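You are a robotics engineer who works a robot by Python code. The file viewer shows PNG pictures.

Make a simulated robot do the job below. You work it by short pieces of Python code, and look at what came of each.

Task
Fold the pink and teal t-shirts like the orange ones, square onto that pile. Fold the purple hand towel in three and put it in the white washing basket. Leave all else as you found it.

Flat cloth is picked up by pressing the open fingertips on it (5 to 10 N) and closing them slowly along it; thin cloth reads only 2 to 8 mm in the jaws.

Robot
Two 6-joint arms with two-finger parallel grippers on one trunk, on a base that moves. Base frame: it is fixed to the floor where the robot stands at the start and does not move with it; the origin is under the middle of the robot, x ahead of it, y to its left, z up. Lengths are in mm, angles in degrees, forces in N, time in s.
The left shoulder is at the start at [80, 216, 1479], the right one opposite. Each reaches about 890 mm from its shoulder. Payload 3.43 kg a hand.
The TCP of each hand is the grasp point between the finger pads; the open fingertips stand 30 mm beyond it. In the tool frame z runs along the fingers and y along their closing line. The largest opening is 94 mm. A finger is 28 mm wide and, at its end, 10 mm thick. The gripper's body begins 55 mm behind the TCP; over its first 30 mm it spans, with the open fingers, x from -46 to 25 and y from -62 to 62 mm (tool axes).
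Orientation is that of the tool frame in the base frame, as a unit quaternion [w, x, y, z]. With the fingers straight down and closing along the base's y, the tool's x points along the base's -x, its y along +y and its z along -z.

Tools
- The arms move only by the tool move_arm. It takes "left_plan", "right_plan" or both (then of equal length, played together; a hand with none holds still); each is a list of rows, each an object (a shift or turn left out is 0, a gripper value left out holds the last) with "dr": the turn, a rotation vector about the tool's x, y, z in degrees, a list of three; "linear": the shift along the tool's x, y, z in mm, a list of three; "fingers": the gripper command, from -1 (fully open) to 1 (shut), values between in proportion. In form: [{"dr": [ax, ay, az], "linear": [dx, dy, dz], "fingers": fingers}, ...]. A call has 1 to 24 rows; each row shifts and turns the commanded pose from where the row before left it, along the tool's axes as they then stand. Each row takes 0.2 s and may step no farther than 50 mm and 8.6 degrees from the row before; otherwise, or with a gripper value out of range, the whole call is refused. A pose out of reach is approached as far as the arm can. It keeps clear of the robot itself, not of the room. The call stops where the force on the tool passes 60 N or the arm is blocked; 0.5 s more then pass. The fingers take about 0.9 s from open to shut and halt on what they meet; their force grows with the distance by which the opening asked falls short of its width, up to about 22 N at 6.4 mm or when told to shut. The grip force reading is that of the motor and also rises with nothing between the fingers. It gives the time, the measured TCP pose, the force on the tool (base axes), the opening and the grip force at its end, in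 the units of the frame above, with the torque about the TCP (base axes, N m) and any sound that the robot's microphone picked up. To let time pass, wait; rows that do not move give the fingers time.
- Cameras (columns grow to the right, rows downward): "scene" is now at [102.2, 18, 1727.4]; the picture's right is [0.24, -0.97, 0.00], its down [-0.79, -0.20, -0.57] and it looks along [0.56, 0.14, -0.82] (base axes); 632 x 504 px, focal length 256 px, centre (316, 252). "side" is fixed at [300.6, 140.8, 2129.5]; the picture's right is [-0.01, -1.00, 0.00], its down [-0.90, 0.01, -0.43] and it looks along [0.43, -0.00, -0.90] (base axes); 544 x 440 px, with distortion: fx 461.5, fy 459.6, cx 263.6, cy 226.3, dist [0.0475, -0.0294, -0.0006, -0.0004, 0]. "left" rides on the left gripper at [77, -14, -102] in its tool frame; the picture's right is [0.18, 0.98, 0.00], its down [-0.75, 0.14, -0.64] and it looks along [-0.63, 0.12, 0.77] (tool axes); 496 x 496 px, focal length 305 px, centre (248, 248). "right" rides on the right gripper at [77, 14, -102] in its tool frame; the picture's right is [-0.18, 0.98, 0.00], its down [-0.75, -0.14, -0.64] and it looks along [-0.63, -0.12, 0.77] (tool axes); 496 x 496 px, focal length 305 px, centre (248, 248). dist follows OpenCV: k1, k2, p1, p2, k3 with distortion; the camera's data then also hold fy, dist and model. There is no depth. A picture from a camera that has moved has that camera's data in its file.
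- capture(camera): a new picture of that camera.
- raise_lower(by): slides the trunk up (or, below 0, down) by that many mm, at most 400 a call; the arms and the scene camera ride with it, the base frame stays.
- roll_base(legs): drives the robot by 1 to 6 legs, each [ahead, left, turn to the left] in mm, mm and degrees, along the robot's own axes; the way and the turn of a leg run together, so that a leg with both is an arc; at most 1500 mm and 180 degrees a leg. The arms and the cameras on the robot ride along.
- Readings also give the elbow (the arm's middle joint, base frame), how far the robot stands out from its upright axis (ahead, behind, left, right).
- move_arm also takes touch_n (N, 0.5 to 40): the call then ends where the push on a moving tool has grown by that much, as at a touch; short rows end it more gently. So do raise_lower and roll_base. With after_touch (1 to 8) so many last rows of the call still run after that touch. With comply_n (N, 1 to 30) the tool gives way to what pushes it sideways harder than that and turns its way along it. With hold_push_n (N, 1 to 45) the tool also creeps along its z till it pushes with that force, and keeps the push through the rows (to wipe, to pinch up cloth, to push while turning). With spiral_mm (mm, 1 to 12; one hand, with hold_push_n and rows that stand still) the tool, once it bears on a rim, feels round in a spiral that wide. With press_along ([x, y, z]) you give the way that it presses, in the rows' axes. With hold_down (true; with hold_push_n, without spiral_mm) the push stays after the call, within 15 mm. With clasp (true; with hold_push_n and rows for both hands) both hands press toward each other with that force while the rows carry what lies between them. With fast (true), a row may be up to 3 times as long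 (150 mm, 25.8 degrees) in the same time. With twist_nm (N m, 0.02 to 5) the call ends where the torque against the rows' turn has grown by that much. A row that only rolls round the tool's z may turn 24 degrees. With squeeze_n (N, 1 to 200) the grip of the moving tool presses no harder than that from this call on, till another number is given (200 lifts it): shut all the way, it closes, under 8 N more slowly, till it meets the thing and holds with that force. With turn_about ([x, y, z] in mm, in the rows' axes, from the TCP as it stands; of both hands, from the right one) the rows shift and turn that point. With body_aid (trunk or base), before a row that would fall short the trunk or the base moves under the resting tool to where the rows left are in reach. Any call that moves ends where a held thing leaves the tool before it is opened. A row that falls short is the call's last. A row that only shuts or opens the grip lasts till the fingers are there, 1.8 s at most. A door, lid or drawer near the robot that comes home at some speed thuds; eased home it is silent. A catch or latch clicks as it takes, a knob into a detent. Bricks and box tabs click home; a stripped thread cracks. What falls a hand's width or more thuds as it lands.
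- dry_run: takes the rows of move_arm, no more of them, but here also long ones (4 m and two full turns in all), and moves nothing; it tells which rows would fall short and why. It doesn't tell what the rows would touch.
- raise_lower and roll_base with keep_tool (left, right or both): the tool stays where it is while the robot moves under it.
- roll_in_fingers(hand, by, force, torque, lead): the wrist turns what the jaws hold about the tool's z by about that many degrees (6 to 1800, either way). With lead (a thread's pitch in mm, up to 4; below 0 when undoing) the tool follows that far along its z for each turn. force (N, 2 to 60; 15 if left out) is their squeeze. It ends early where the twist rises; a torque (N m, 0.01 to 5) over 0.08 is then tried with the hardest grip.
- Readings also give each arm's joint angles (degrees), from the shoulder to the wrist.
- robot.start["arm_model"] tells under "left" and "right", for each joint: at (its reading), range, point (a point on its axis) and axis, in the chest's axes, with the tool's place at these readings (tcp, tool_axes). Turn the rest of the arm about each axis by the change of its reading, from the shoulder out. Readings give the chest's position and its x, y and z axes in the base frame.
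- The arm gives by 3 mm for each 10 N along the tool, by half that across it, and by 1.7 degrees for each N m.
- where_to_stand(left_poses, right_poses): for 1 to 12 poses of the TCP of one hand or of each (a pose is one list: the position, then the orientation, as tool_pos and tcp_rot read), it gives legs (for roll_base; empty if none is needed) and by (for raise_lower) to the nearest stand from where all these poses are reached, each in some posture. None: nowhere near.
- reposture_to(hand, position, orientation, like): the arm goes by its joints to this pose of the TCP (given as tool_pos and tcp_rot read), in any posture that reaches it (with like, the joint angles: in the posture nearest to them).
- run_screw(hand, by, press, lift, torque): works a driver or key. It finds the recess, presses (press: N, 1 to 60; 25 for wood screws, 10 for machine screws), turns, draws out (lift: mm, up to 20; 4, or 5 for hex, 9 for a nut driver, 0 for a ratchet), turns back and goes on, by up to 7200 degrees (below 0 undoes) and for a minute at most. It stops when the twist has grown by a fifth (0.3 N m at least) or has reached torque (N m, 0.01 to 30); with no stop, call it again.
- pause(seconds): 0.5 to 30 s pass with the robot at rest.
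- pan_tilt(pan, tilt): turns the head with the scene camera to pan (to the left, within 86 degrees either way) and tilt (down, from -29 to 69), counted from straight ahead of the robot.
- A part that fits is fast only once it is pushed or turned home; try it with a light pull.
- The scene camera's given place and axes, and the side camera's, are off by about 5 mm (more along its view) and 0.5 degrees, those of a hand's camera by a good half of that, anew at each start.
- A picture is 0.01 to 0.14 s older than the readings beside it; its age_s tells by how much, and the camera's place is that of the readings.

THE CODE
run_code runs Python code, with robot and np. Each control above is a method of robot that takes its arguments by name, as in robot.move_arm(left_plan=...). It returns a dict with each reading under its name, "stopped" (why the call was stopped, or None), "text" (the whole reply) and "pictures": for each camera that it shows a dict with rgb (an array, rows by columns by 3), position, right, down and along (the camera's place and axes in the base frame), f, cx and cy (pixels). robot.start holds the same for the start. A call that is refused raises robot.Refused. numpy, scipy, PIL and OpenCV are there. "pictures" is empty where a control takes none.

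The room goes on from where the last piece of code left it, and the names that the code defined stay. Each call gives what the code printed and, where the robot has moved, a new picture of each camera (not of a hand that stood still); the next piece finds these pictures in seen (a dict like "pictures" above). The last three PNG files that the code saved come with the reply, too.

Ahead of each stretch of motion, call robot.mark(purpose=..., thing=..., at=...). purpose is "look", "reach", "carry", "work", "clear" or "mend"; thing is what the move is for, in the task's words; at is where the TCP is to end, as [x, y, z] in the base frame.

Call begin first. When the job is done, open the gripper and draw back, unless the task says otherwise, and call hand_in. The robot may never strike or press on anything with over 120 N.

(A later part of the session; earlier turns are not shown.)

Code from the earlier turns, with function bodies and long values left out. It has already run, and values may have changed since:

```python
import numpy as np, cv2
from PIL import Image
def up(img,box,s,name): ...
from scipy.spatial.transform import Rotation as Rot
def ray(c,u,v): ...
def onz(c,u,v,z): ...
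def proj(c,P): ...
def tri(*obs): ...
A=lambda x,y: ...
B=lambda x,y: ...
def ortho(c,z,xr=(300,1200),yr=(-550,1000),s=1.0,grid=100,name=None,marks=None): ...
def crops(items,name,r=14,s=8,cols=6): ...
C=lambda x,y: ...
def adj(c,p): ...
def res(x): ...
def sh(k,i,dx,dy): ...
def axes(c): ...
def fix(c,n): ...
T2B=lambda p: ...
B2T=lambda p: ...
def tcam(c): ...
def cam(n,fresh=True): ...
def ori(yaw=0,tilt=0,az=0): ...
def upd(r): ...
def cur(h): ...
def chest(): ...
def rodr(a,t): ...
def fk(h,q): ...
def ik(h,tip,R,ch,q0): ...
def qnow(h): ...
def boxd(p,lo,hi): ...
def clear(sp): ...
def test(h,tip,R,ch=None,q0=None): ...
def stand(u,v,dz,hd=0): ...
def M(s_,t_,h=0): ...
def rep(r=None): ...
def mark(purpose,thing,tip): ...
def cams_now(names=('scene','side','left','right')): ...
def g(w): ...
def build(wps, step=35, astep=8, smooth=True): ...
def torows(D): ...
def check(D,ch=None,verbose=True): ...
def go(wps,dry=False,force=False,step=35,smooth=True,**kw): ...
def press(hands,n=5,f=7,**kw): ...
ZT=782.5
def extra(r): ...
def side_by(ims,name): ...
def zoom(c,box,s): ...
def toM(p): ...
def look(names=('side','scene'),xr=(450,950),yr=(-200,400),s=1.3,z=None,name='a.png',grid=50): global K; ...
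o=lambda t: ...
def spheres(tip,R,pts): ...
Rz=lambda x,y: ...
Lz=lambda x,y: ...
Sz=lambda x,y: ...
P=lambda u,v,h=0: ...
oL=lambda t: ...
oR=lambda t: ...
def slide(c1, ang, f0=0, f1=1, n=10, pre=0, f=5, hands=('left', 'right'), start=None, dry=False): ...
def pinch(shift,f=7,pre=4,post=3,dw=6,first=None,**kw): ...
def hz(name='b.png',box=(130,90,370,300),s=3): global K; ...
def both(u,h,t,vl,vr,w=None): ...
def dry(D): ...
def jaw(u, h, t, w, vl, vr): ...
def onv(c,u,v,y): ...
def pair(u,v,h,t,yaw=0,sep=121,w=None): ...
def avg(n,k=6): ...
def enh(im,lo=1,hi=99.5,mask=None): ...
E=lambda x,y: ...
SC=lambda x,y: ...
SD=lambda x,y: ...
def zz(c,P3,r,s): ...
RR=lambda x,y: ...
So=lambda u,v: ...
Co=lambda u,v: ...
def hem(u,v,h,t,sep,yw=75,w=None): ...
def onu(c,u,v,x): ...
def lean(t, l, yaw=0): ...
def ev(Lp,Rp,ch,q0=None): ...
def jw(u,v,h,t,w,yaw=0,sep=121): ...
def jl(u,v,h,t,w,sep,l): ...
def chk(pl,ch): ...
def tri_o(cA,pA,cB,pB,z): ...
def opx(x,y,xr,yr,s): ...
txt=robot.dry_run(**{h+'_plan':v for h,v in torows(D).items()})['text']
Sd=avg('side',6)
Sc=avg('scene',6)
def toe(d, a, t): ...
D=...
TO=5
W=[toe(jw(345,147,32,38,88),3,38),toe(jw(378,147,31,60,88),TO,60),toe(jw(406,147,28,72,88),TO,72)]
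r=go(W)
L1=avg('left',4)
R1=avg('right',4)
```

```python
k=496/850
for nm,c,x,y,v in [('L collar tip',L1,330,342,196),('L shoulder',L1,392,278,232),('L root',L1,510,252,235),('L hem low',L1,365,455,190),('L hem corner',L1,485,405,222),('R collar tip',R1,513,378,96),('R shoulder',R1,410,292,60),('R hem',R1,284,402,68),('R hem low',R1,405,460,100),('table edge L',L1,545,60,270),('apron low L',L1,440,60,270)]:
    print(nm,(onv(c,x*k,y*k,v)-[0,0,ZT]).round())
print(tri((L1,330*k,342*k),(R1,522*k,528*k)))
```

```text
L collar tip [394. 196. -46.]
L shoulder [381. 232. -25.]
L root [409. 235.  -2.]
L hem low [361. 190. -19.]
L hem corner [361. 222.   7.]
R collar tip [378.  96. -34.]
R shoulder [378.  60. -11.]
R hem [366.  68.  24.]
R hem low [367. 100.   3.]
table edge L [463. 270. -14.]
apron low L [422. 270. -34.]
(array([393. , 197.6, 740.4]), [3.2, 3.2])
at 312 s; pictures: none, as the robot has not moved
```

```python
def jlow(u,h,t,w,v=147):
    c,s_=np.cos(np.radians(t)),np.sin(np.radians(t))
    return toe(pair(u+c*w/2,v,h+s_*w/2,t,0,121,w),TO,t)
W=[dict(**jlow(406,-56,74,88),n=2),dict(**jlow(406,-47,75,88),n=1),dict(**jlow(397,-38,75,84),n=2),dict(**jlow(389,-26,75,76),n=2),dict(**jlow(384,-9,75,62),n=2)]
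W2=[dict(**jlow(406,-1,74,44),n=3)]
D=go(W+W2,dry=True);txt=robot.dry_run(**{h+'_plan':v for h,v in torows(D).items()})['text'];print(txt)
if 'every row' in txt:
    r=go(W)
    L1=avg('left',4);R1=avg('right',4)
    side_by([Image.fromarray(c['rgb']).resize((850,850),Image.BICUBIC) for c in (L1,R1)],'b.png')
```

```text
left rows 12 ikerr 0.0 maxdq 4 clear (74, 'table', 2) qend [-53. -25. 101. -81. -46.   6.] q6 -52.0 -44.0 elb 92.0 101.0
right rows 12 ikerr 0.0 maxdq 4 clear (74, 'table', 2) qend [-48. -27. 102. -83. -41.   6.] q6 -47.0 -40.0 elb 94.0 103.0
hand-hand 50
every row is in reach
left rows 9 ikerr 0.0 maxdq 4 clear (74, 'table', 2) qend [-59. -26. 101. -83. -52.   9.] q6 -52.0 -44.0 elb 92.0 101.0
right rows 9 ikerr 0.0 maxdq 4 clear (74, 'table', 2) qend [-54. -29. 102. -85. -47.  10.] q6 -47.0 -40.0 elb 94.0 102.0
hand-hand 50
  > left joints allow a turn about the tool's z of: [180.0, -160.0]
  > right joints allow a turn about the tool's z of: [160.0, -180.0]
left tip [391.6 207.3 803.7] z [ 0.96 -0.09 -0.25] y [0.26 0.   0.97] w 61.9 g 0.0 F [-1.5  2.8 -0.4] q [-59. -26. 101. -83. -52.   9.]
right tip [391.9  86.6 803.5] z [ 0.96  0.09 -0.26] y [-0.26  0.   -0.97] w 61.9 g 0.0 F [-0.7  0.6  0.7] q [-54. -29. 103. -84. -47.  10.]
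chest [  -2.  159. 1324.] t 314.1
at 314 s; pictures: scene, right, left, side, b.png
```

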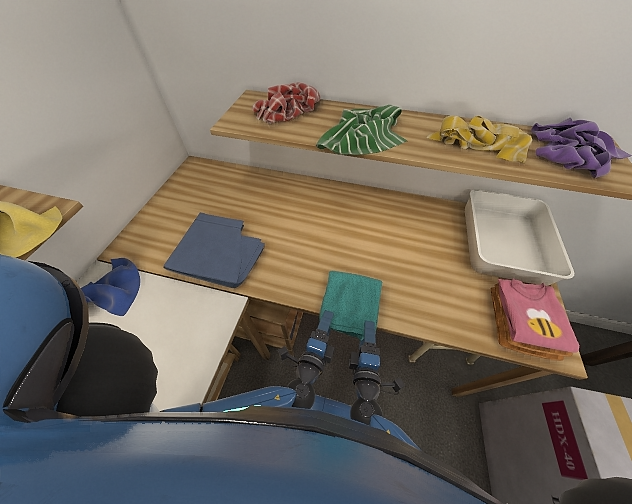

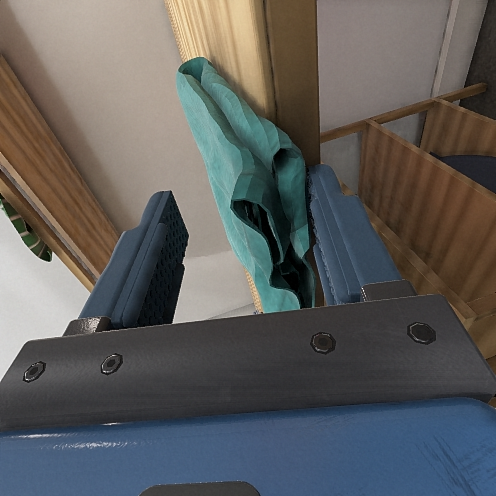

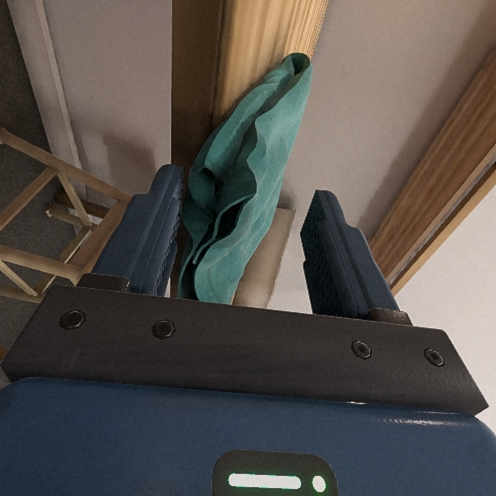

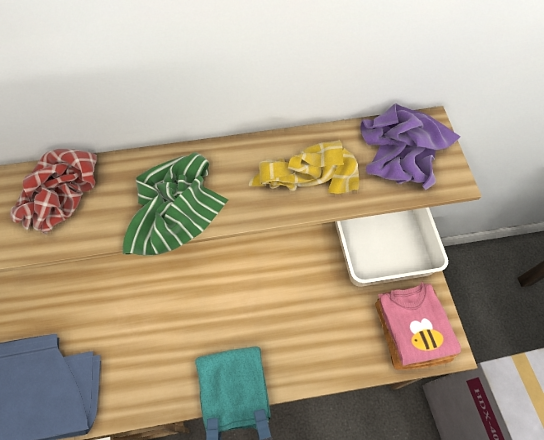

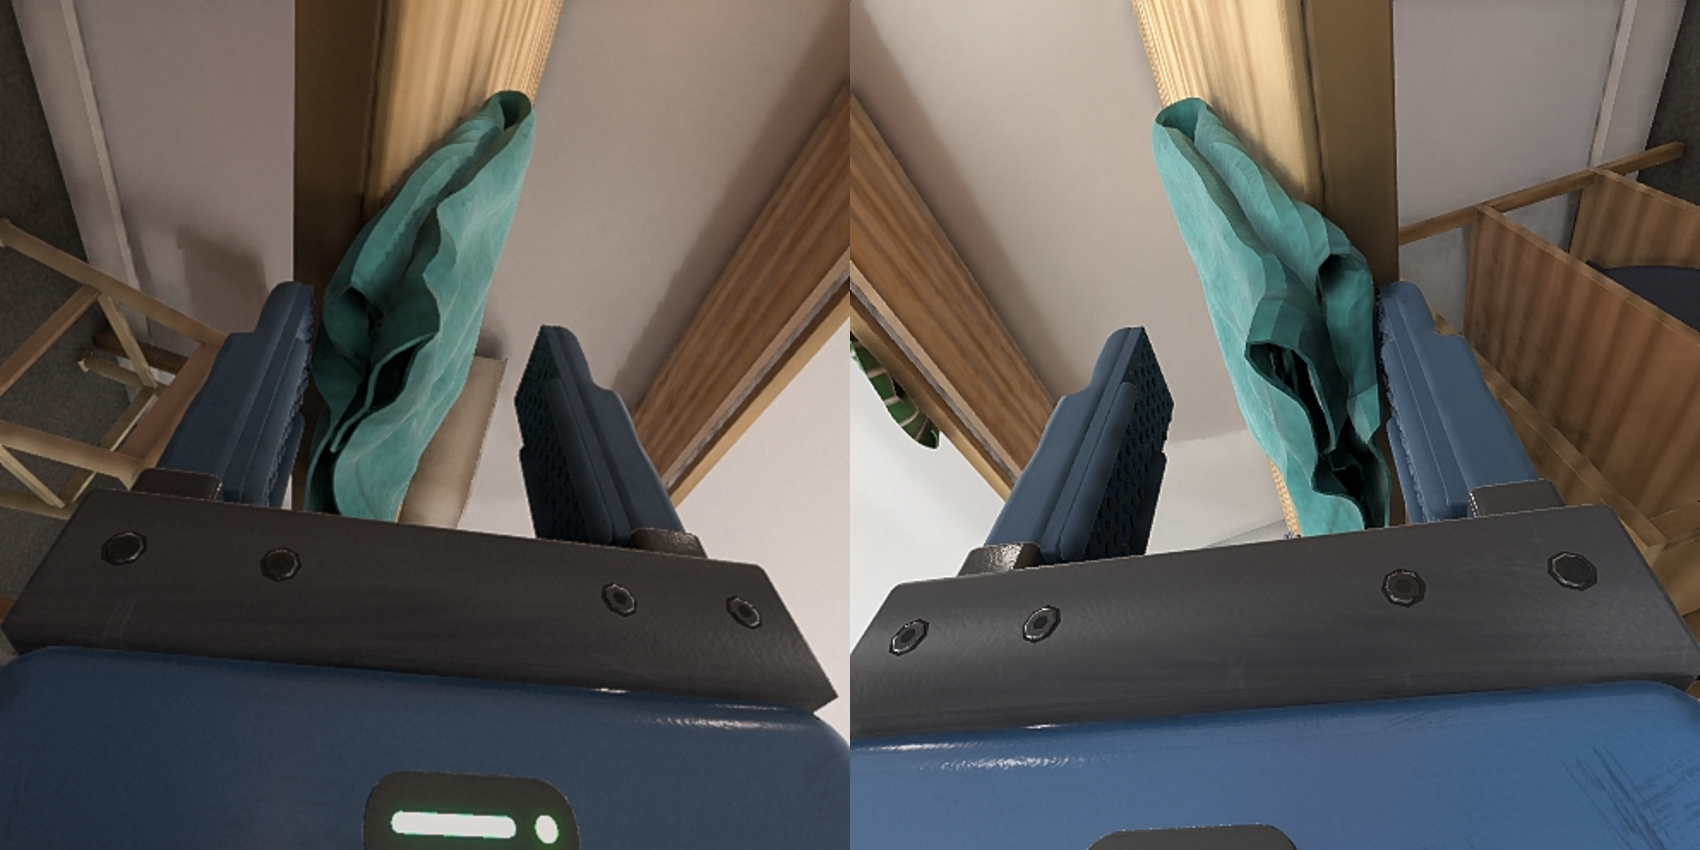

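```python
W=[dict(**jlow(407,-12,75,56),n=3),dict(**jlow(408,-2,74,32),n=4),dict(**jlow(408,4,73,9),n=4),dict(left=(None,None,0),right=(None,None,0),n=1),dict(left=(None,None,0),right=(None,None,0),n=3)]
r=go(W,smooth=False)
L1=avg('left',4);R1=avg('right',4)
side_by([zoom(c,(100,20,400,320),2.8) for c in (L1,R1)],'b.png')
```

```text
left rows 15 ikerr 0.0 maxdq 2 clear (84, 'table', 3) qend [-54. -24.  99. -81. -47.   7.] q6 -52.0 -46.0 elb 99.0 101.0
right rows 15 ikerr 0.0 maxdq 2 clear (84, 'table', 3) qend [-49. -27. 100. -83. -41.   7.] q6 -47.0 -41.0 elb 100.0 102.0
hand-hand 50
  > left_mean force: [1.83, 0.16, 0.53]
  > right_mean force: [-0.99, -0.11, 2.36]
  > left joints allow a turn about the tool's z of: [180.0, -160.0]
  > right joints allow a turn about the tool's z of: [160.0, -180.0]
left tip [409.9 207.2 790.5] z [ 0.95 -0.08 -0.29] y [ 0.29 -0.    0.96] w 10.1 g 11.0 F [ 2.1 -0.1  0.6] q [-54. -24.  99. -81. -47.   7.]
right tip [410.1  85.8 790. ] z [ 0.95  0.09 -0.29] y [-0.29 -0.   -0.96] w 9.4 g 12.7 F [-1.   0.1  2.4] q [-48. -27. 100. -83. -41.   7.]
chest [  -2.  159. 1324.] t 318.0
at 318 s; pictures: scene, right, left, side, b.png
```

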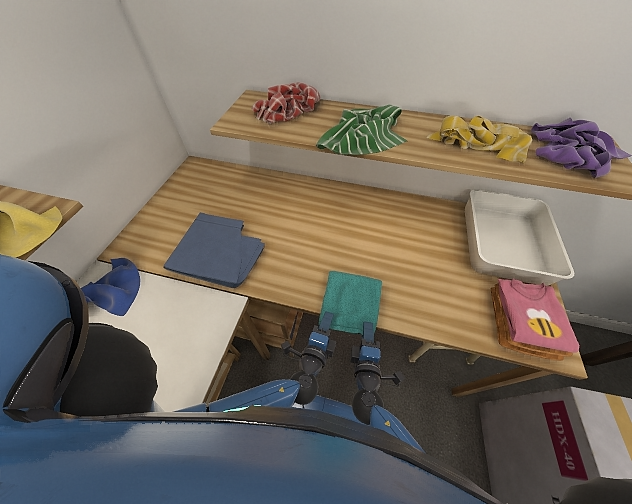

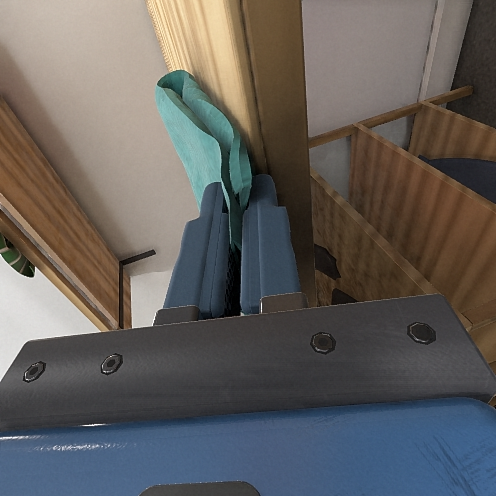

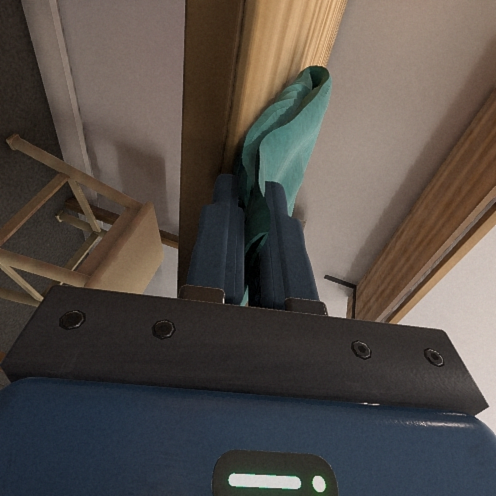

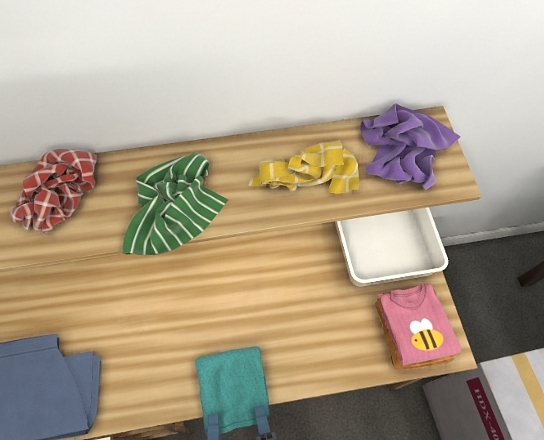

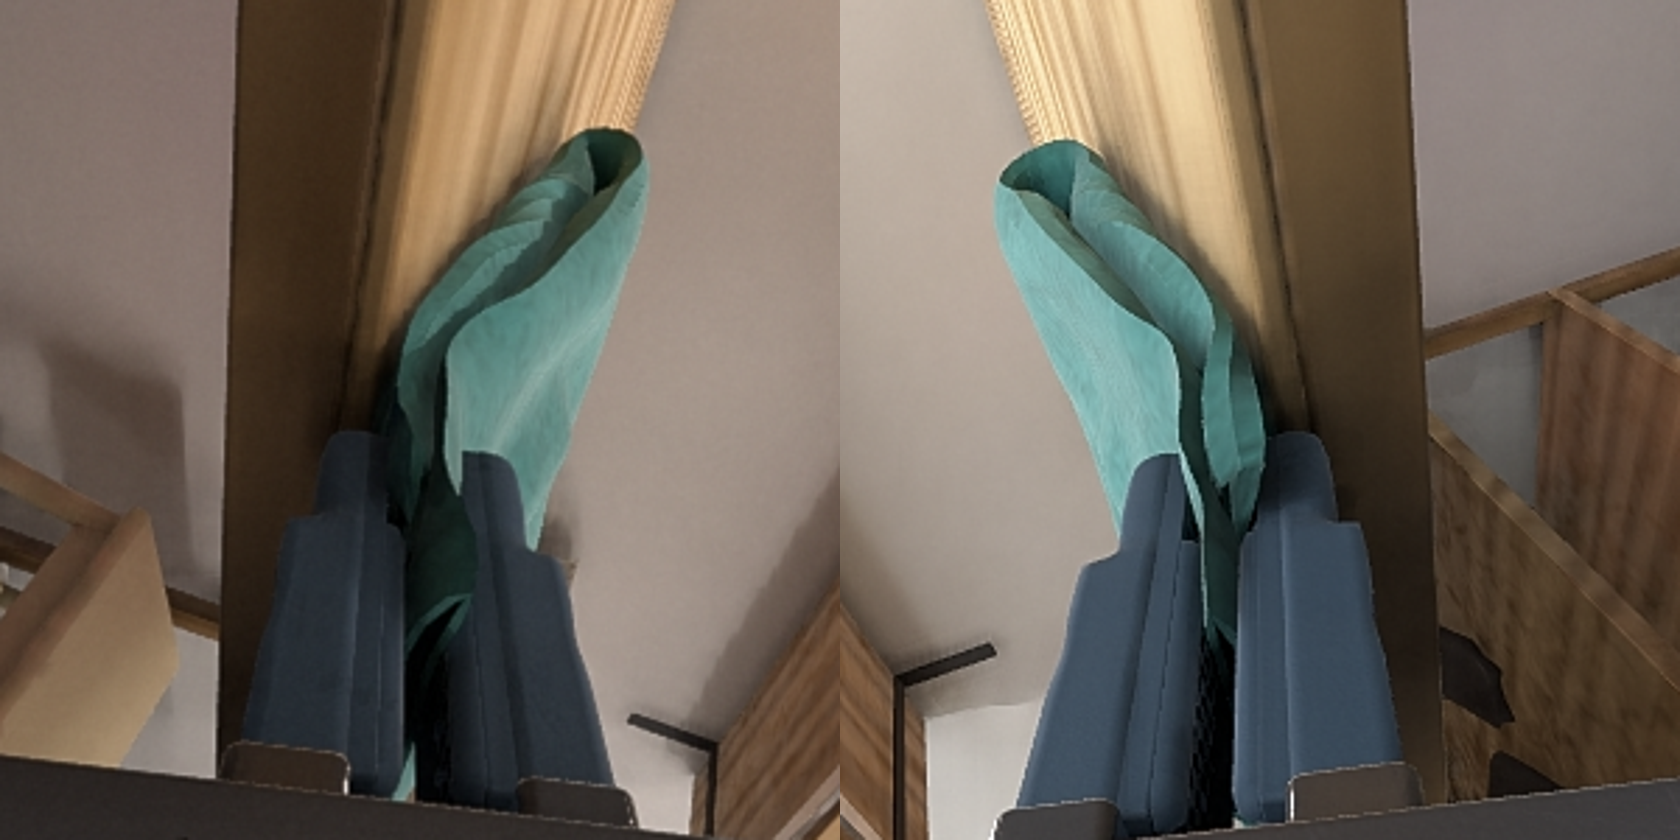

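```python
def tp(u,v,h,t,yaw=0,w=None):
    d=toe(pair(u,v,h,t,0,121,w),TO,t);Q=Rot.from_euler('z',yaw,degrees=True);c=P(u,v,h)
    return {k:(c+Q.apply(p-c),Q*R,ww) for k,(p,R,ww) in d.items()}
W=[tp(421,147,70,61),tp(445,147,145,45),tp(452,147,176,35)]
mark('carry','teal t-shirt',P(610,-395,92))
D=go(W,dry=True,step=25);txt=robot.dry_run(**{h+'_plan':v for h,v in torows(D).items()})['text'];print(txt)
if 'every row' in txt:
    r=go(W,step=25)
    r=upd(robot.raise_lower(by=140));extra(r);rep(r)
    L1=avg('left',3);R1=avg('right',3)
    side_by([Image.fromarray(c['rgb']).resize((800,800),Image.BICUBIC) for c in (L1,R1)],'b.png')
```

```text
left rows 9 ikerr 0.0 maxdq 13 clear (89, 'table', 0) qend [ -31.   -2.  135.  -13. -100.  -66.] q6 -100.0 -47.0 elb 99.0 135.0
right rows 9 ikerr 0.0 maxdq 15 clear (89, 'table', 0) qend [-27.  -4. 137. -11. -99. -69.] q6 -99.0 -41.0 elb 100.0 137.0
hand-hand 50
every row is in reach
left rows 9 ikerr 0.0 maxdq 13 clear (89, 'table', 0) qend [ -31.   -2.  135.  -13. -100.  -66.] q6 -100.0 -47.0 elb 99.0 135.0
right rows 9 ikerr 0.0 maxdq 15 clear (89, 'table', 0) qend [-27.  -4. 137. -11. -99. -69.] q6 -99.0 -41.0 elb 100.0 137.0
hand-hand 50
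  > left joints allow a turn about the tool's z of: [100.0, -230.0]
  > right joints allow a turn about the tool's z of: [240.0, -100.0]
left tip [452.4 208.4 958.4] z [ 0.57 -0.09 -0.82] y [ 0.82 -0.    0.57] w 10.1 g 10.5 F [-1.   2.1  0. ] q [ -31.   -2.  135.  -13. -100.  -66.]
right tip [452.   86.2 959.3] z [ 0.57  0.09 -0.81] y [-0.82 -0.01 -0.58] w 9.4 g 12.8 F [-1.1 -0.5  0.6] q [-27.  -4. 137. -11. -99. -70.]
chest [  -2.  159. 1324.] t 320.6
left tip [ 452.9  208.2 1098.1] z [ 0.57 -0.09 -0.82] y [ 0.82 -0.    0.57] w 10.1 g 10.9 F [-1.8 -0.3 -0.3] q [ -31.   -2.  135.  -13. -100.  -66.]
right tip [ 452.3   86.4 1098.2] z [ 0.57  0.09 -0.81] y [-0.82 -0.01 -0.58] w 9.4 g 13.3 F [-0.3  0.2  0.4] q [-27.  -4. 137. -11. -99. -70.]
chest [  -2.  159. 1464.] t 322.9
at 323 s; pictures: scene, right, left, side, b.png
```

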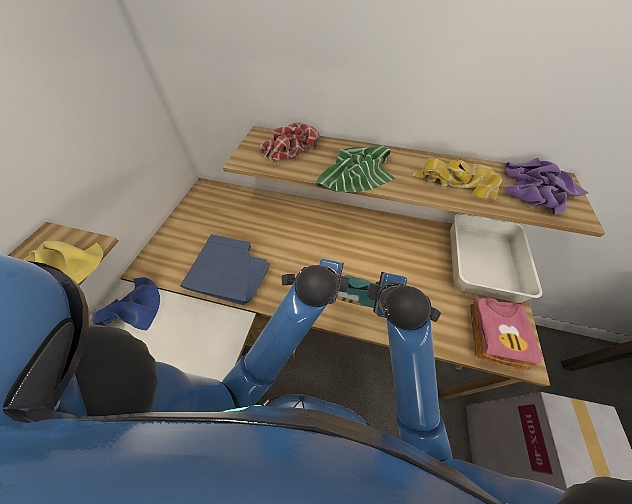

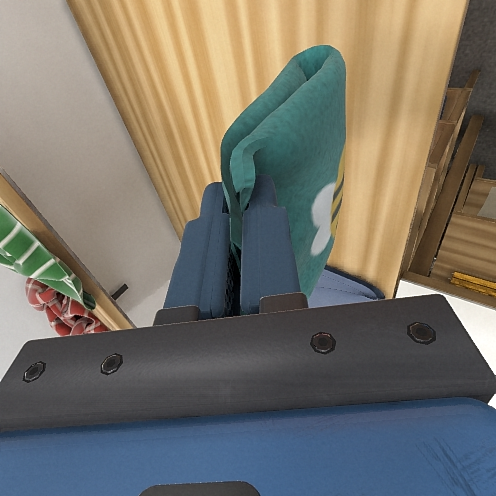

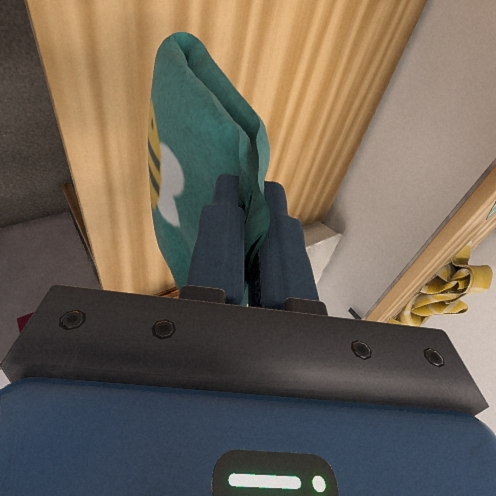

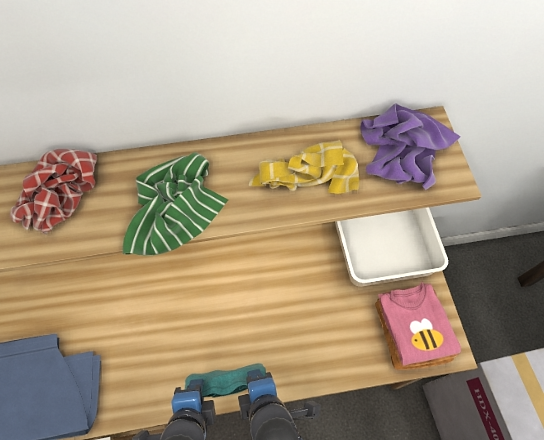

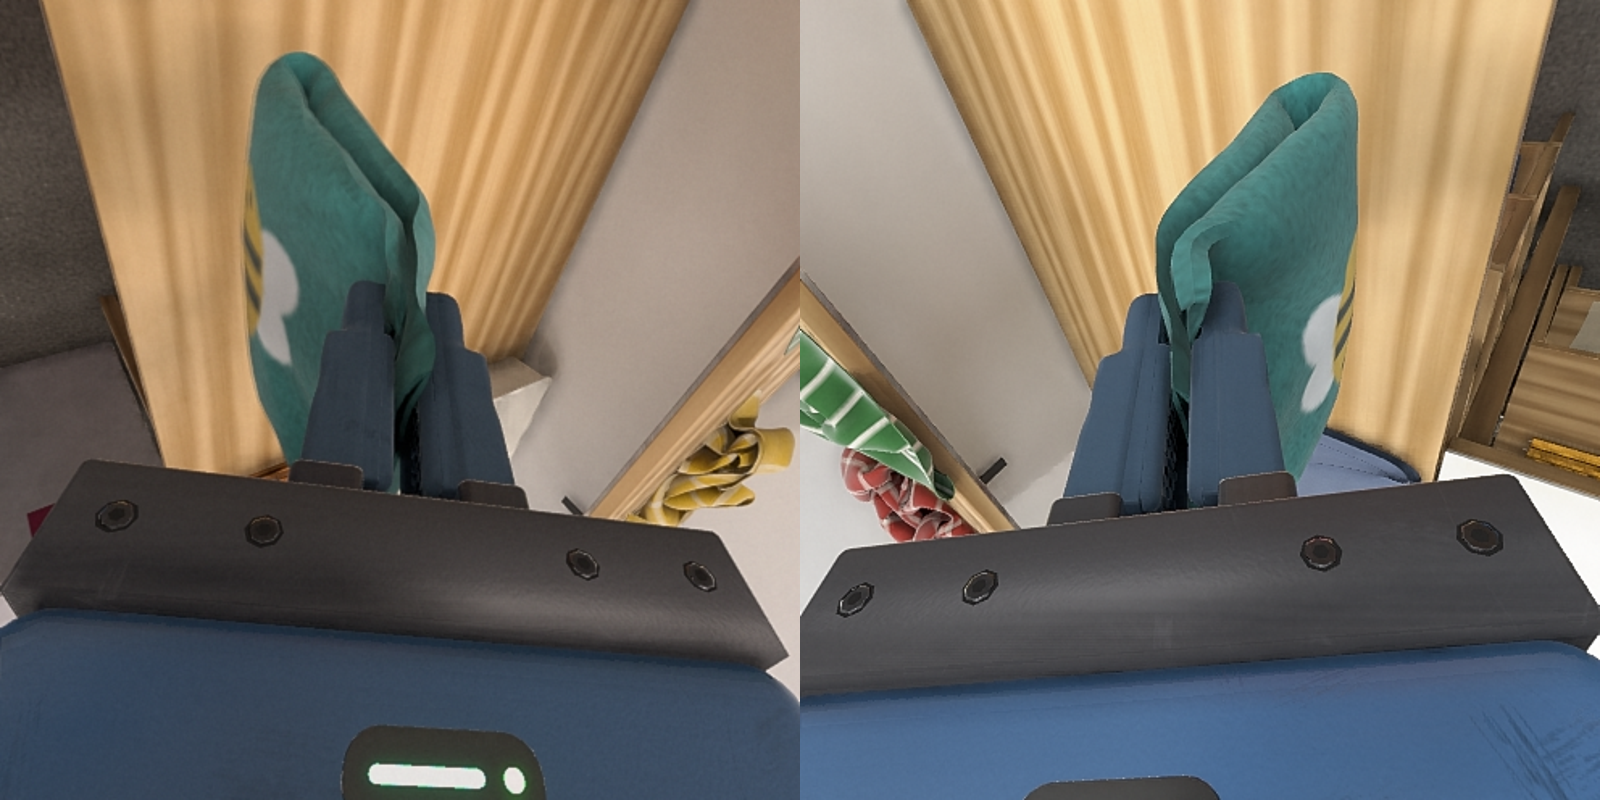

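```python
r=upd(robot.roll_base(legs=[[94,-443,0]]));extra(r);rep(r)
W=[tp(480,-385,292,26,2),tp(446,-395,250,17,2)]
D=go(W+[tp(456,-395,232,15,2),tp(478,-395,219,14,2),tp(520,-393,204,10,2),tp(566,-392,160,4,2),tp(600,-391,115,-2,2),tp(611,-391,92,-7,2)],dry=True,step=30);txt=robot.dry_run(**{h+'_plan':v for h,v in torows(D).items()})['text'];print(txt)
```

```text
left tip [ 544.9 -234.6 1098.2] z [ 0.57 -0.09 -0.82] y [0.82 0.   0.57] w 10.1 g 10.7 F [-2.6 -0.9 -0.2] q [ -31.   -2.  135.  -13. -100.  -66.]
right tip [ 545.2 -356.4 1099.1] z [ 0.57  0.09 -0.82] y [-0.82 -0.01 -0.57] w 9.4 g 13.2 F [-1.4  0.2  1.2] q [-27.  -4. 137. -11. -99. -70.]
chest [  91. -286. 1464.] t 326.4
left rows 16 ikerr 0.0 maxdq 14 clear (61, 'basket', 16) qend [-27.  29.  56.   8. -89. -61.] q6 -111.0 -89.0 elb 56.0 135.0
right rows 16 ikerr 0.0 maxdq 12 clear (61, 'basket', 16) qend [ -4.  19.  73.   5. -98. -87.] q6 -108.0 -98.0 elb 73.0 145.0
hand-hand 50
every row is in reach
at 327 s; pictures: scene, right, left, side
```

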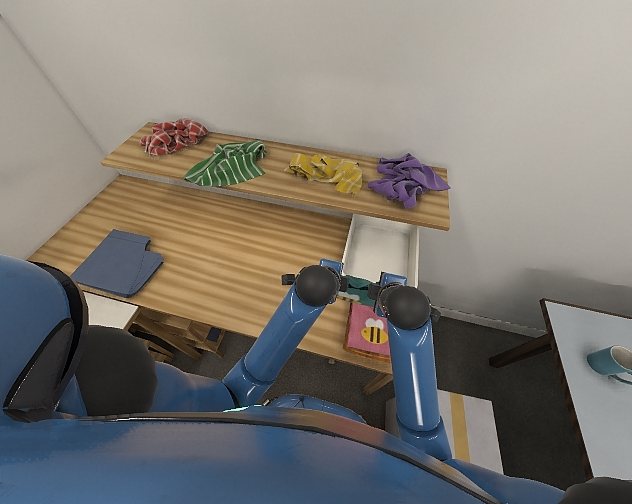

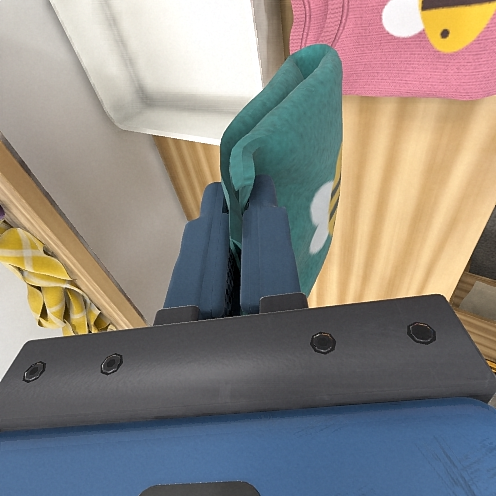

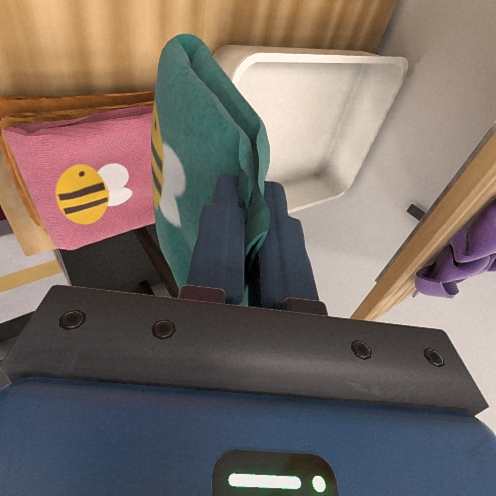

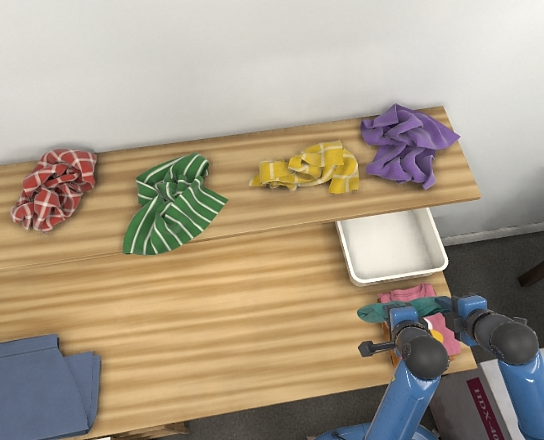

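```python
ScP=avg('scene',8);SdP=avg('side',8)
r=go(W,step=28)
L1=avg('left',3);R1=avg('right',3);Sd=avg('side',3);Sc=avg('scene',3)
side_by([Image.fromarray(c['rgb']).resize((850,850),Image.BICUBIC) for c in (L1,R1)],'b.png')
```

```text
left rows 7 ikerr 0.0 maxdq 5 clear (239, 'shelf', 0) qend [ -50.    0.  125.  -11. -111.  -44.] q6 -111.0 -100.0 elb 125.0 135.0
right rows 7 ikerr 0.0 maxdq 5 clear (239, 'shelf', 0) qend [  -6.  -17.  142.    4. -107.  -85.] q6 -107.0 -99.0 elb 137.0 145.0
hand-hand 50
  > left joints allow a turn about the tool's z of: [120.0, -210.0]
  > right joints allow a turn about the tool's z of: [250.0, -80.0]
left tip [ 444.4 -336.9 1032.3] z [ 0.3  -0.07 -0.95] y [0.95 0.04 0.3 ] w 10.1 g 10.2 F [-1.3 -0.   2.4] q [ -50.    0.  125.  -11. -110.  -44.]
right tip [ 449.3 -457.6 1031.7] z [ 0.29  0.1  -0.95] y [-0.95 -0.03 -0.3 ] w 9.4 g 12.7 F [-0.6 -0.8  1.1] q [  -6.  -18.  142.    4. -106.  -84.]
chest [  91. -289. 1464.] t 329.5
at 331 s; pictures: scene, right, left, side, b.png
```

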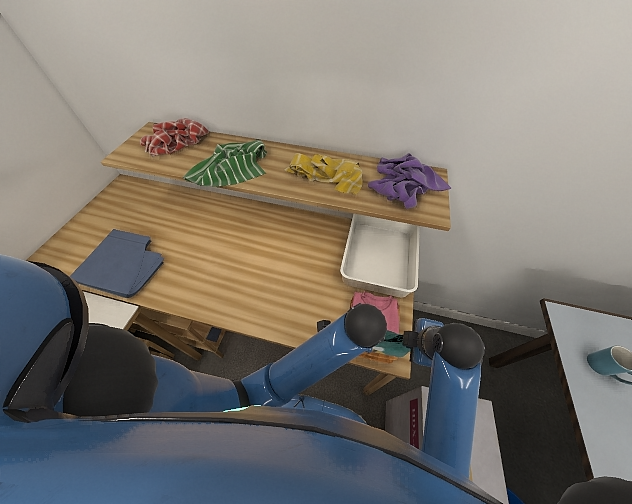

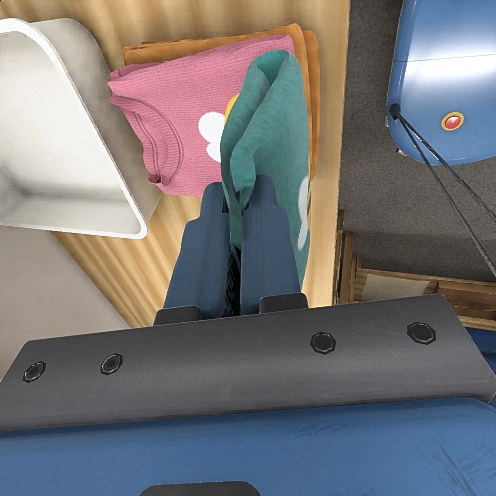

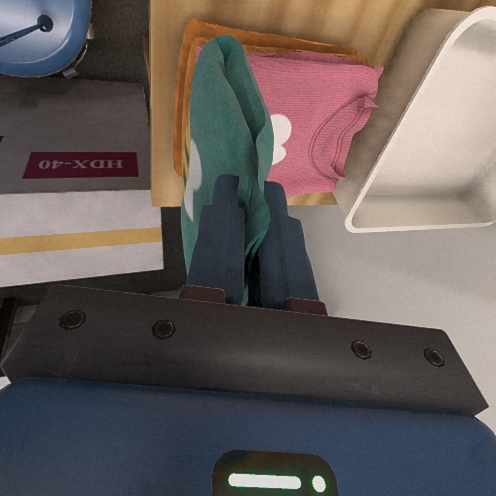

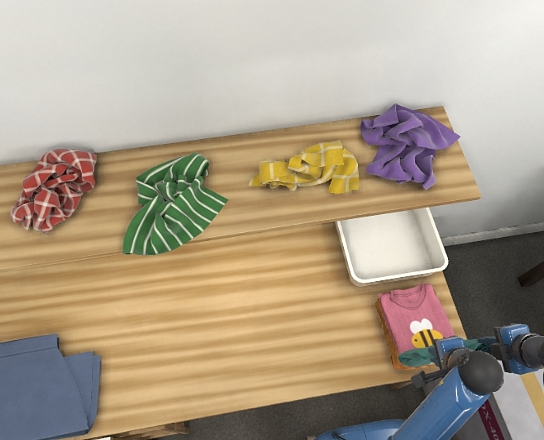

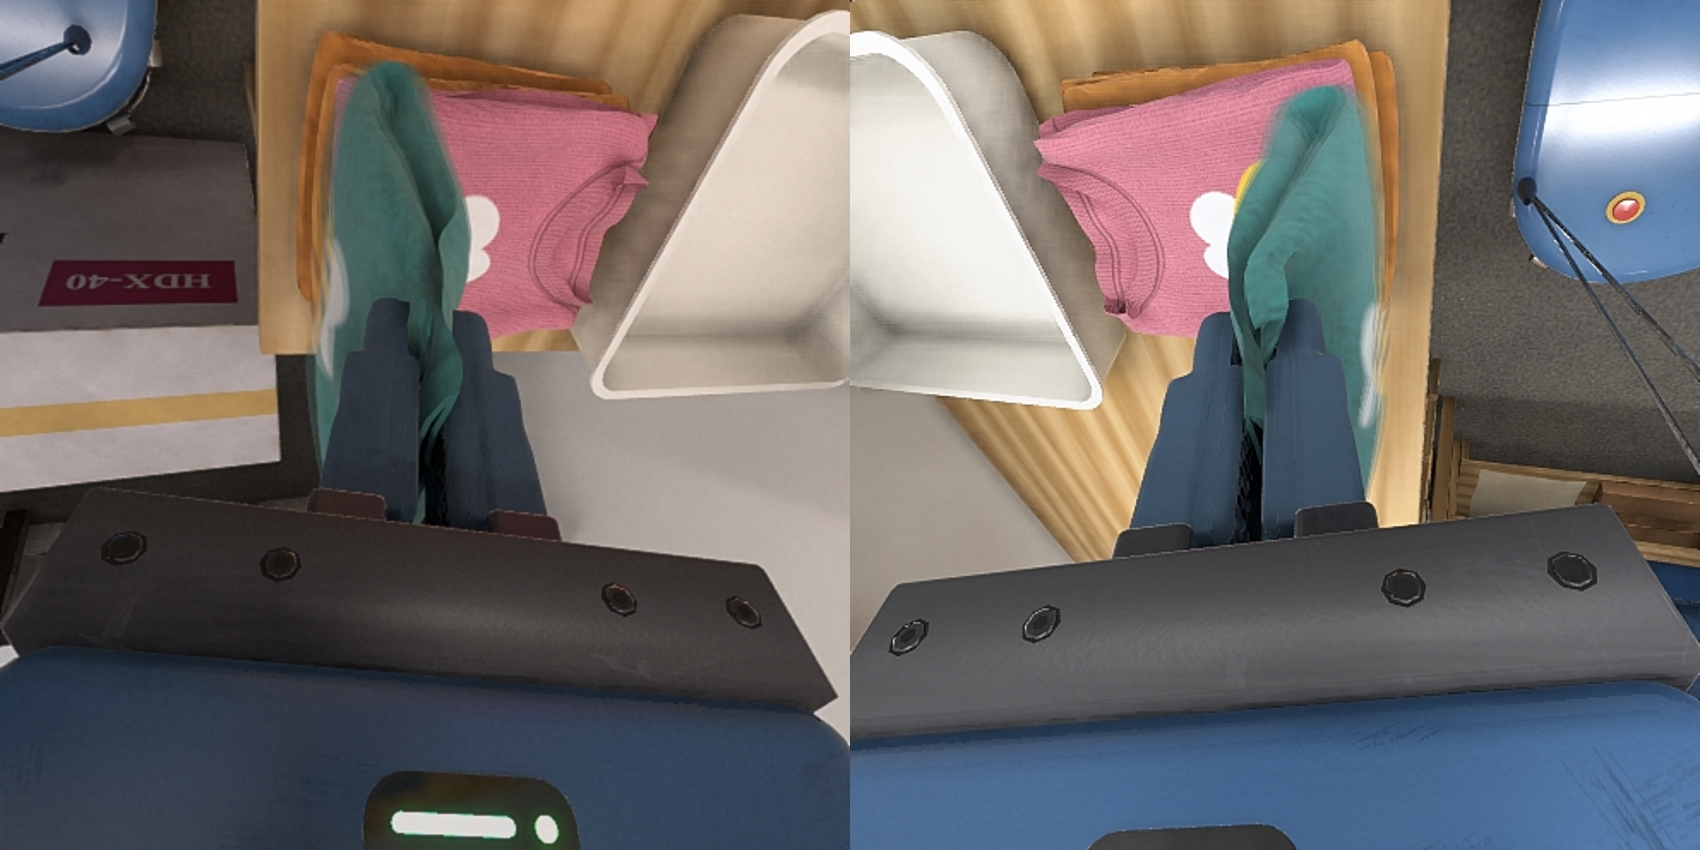

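```python
r=upd(robot.pause(seconds=1.0))
L1=avg('left',2);R1=avg('right',2);Sd=avg('side',3);Sc=avg('scene',3)
side_by([zoom(L1,(150,0,330,150),4.5),zoom(R1,(180,0,360,150),4.5)],'b.png')
p=proj(Sd,np.array([[465,-380,ZT+100]]))[0];zoom(Sd,(int(p[0]-50),int(p[1]-45),int(p[0]+50),int(p[1]+35)),9).save('a.png');print(p)
```

```text
[428.64210555 352.7897437 ]
at 336 s; pictures: scene, side, b.png, a.png
```

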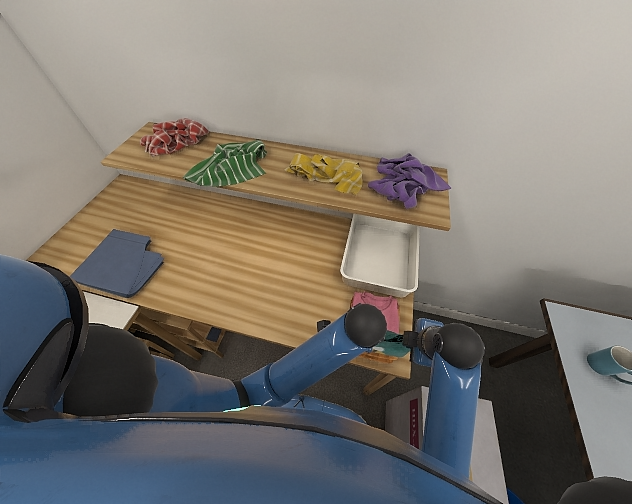

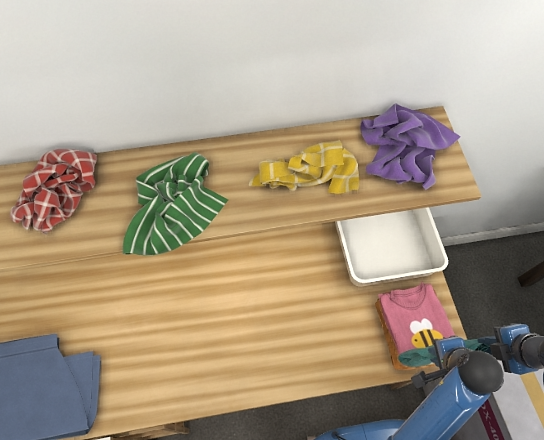

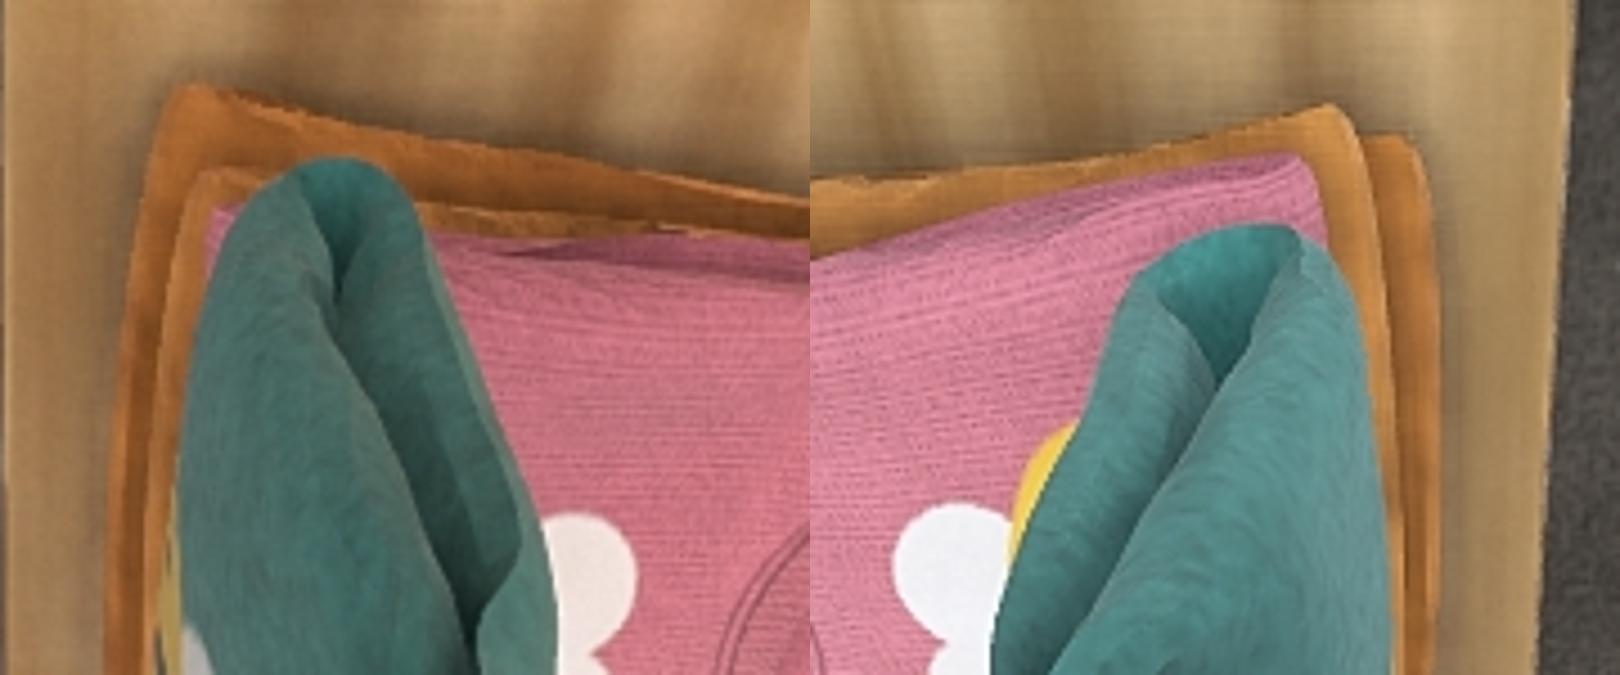

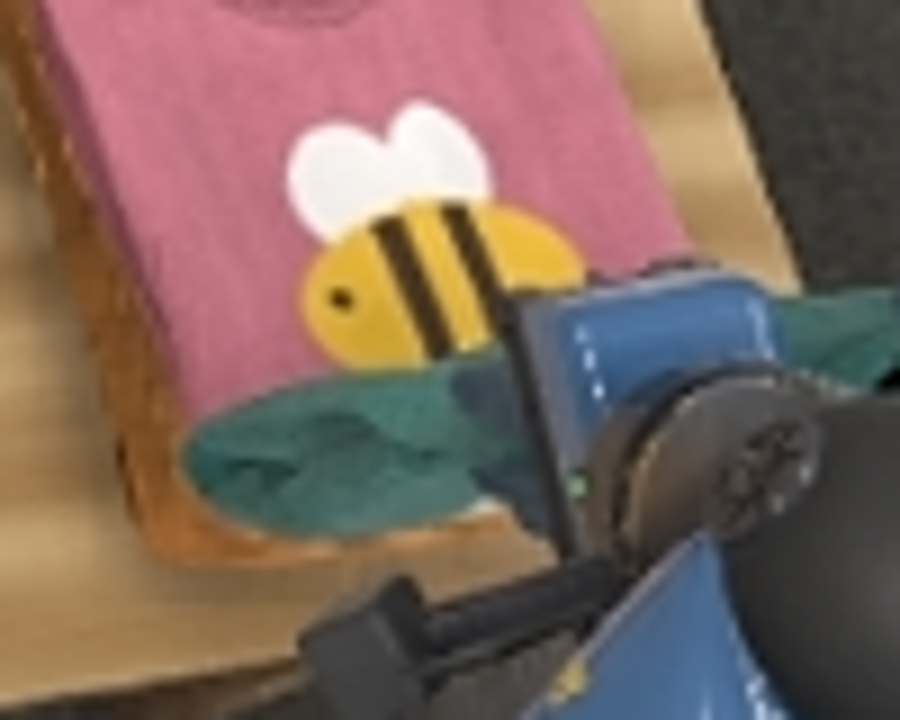

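```python
p0=(int(p[0]-50),int(p[1]-45))
a=tri((L1,150+345/4.5,158/4.5),(Sd,p0[0]+183/9,p0[1]+462/9));print(a[0]-[0,0,ZT],a[1])
print(onz(R1,180+(1240-810)/4.5,226/4.5,a[0][2])-[0,0,ZT])
for nm,c,x,y,z in [('pink nr',R1,180+(1300-810)/4.5,155/4.5,55),('orange nr',R1,180+(1333-810)/4.5,103/4.5,30),('pink nl',L1,150+208/4.5,207/4.5,53),('orange nl',L1,150+205/4.5,170/4.5,30),('low nl',L1,150+185/4.5,85/4.5,12),('low nr',R1,180+(1410-810)/4.5,138/4.5,12)]:
    print(nm,(onz(c,x,y,ZT+z)-[0,0,ZT]).round())
```

```text
[ 464.6 -299.3   93.2] [0.1, 0.1]
[ 467.64495319 -483.24729623   93.2       ]
pink nr [ 464. -485.   55.]
orange nr [ 462. -488.   30.]
pink nl [ 450. -319.   53.]
orange nl [ 453. -318.   30.]
low nl [ 451. -307.   12.]
low nr [ 450. -477.   12.]
at 336 s; pictures: none, as the robot has not moved
```

```python
W=[dict(**tp(442,-401,226,16,2),n=2),tp(466,-400,215,14,2),tp(510,-398,202,10,2),tp(558,-396,164,4,2),tp(594,-394,120,-2,2),tp(608,-393,96,-7,2)]
r=go(W,step=22)
L1=avg('left',2);R1=avg('right',2);Sd=avg('side',4);Sc=avg('scene',4)
side_by([Image.fromarray(c['rgb']).resize((850,850),Image.BICUBIC) for c in (L1,R1)],'b.png')
side_by([ortho(c,ZT+88,xr=(400,720),yr=(-560,-240),s=2.7,grid=20) for c in (Sd,Sc)],'a.png')
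```

```text
left rows 15 ikerr 0.0 maxdq 7 clear (66, 'basket', 15) qend [-27.  29.  58.   8. -91. -61.] q6 -110.0 -91.0 elb 58.0 125.0
right rows 15 ikerr 0.0 maxdq 6 clear (65, 'basket', 15) qend [  -4.   18.   74.    5. -100.  -87.] q6 -108.0 -100.0 elb 74.0 142.0
hand-hand 49
  > left joints allow a turn about the tool's z of: [110.0, -230.0]
  > right joints allow a turn about the tool's z of: [260.0, -80.0]
left tip [ 604.7 -332.4  877.9] z [-0.12 -0.09 -0.99] y [ 0.99  0.03 -0.12] w 10.1 g 10.7 F [-1.8  2.4  2.8] q [-27.  28.  59.   8. -91. -61.]
right tip [ 609.2 -452.5  878.5] z [-0.13  0.08 -0.99] y [-0.99 -0.04  0.12] w 9.1 g 12.5 F [-0.1  0.4  0.9] q [  -4.   18.   74.    5. -100.  -88.]
chest [  90. -289. 1464.] t 342.1
at 343 s; pictures: scene, right, left, side, b.png, a.png
```

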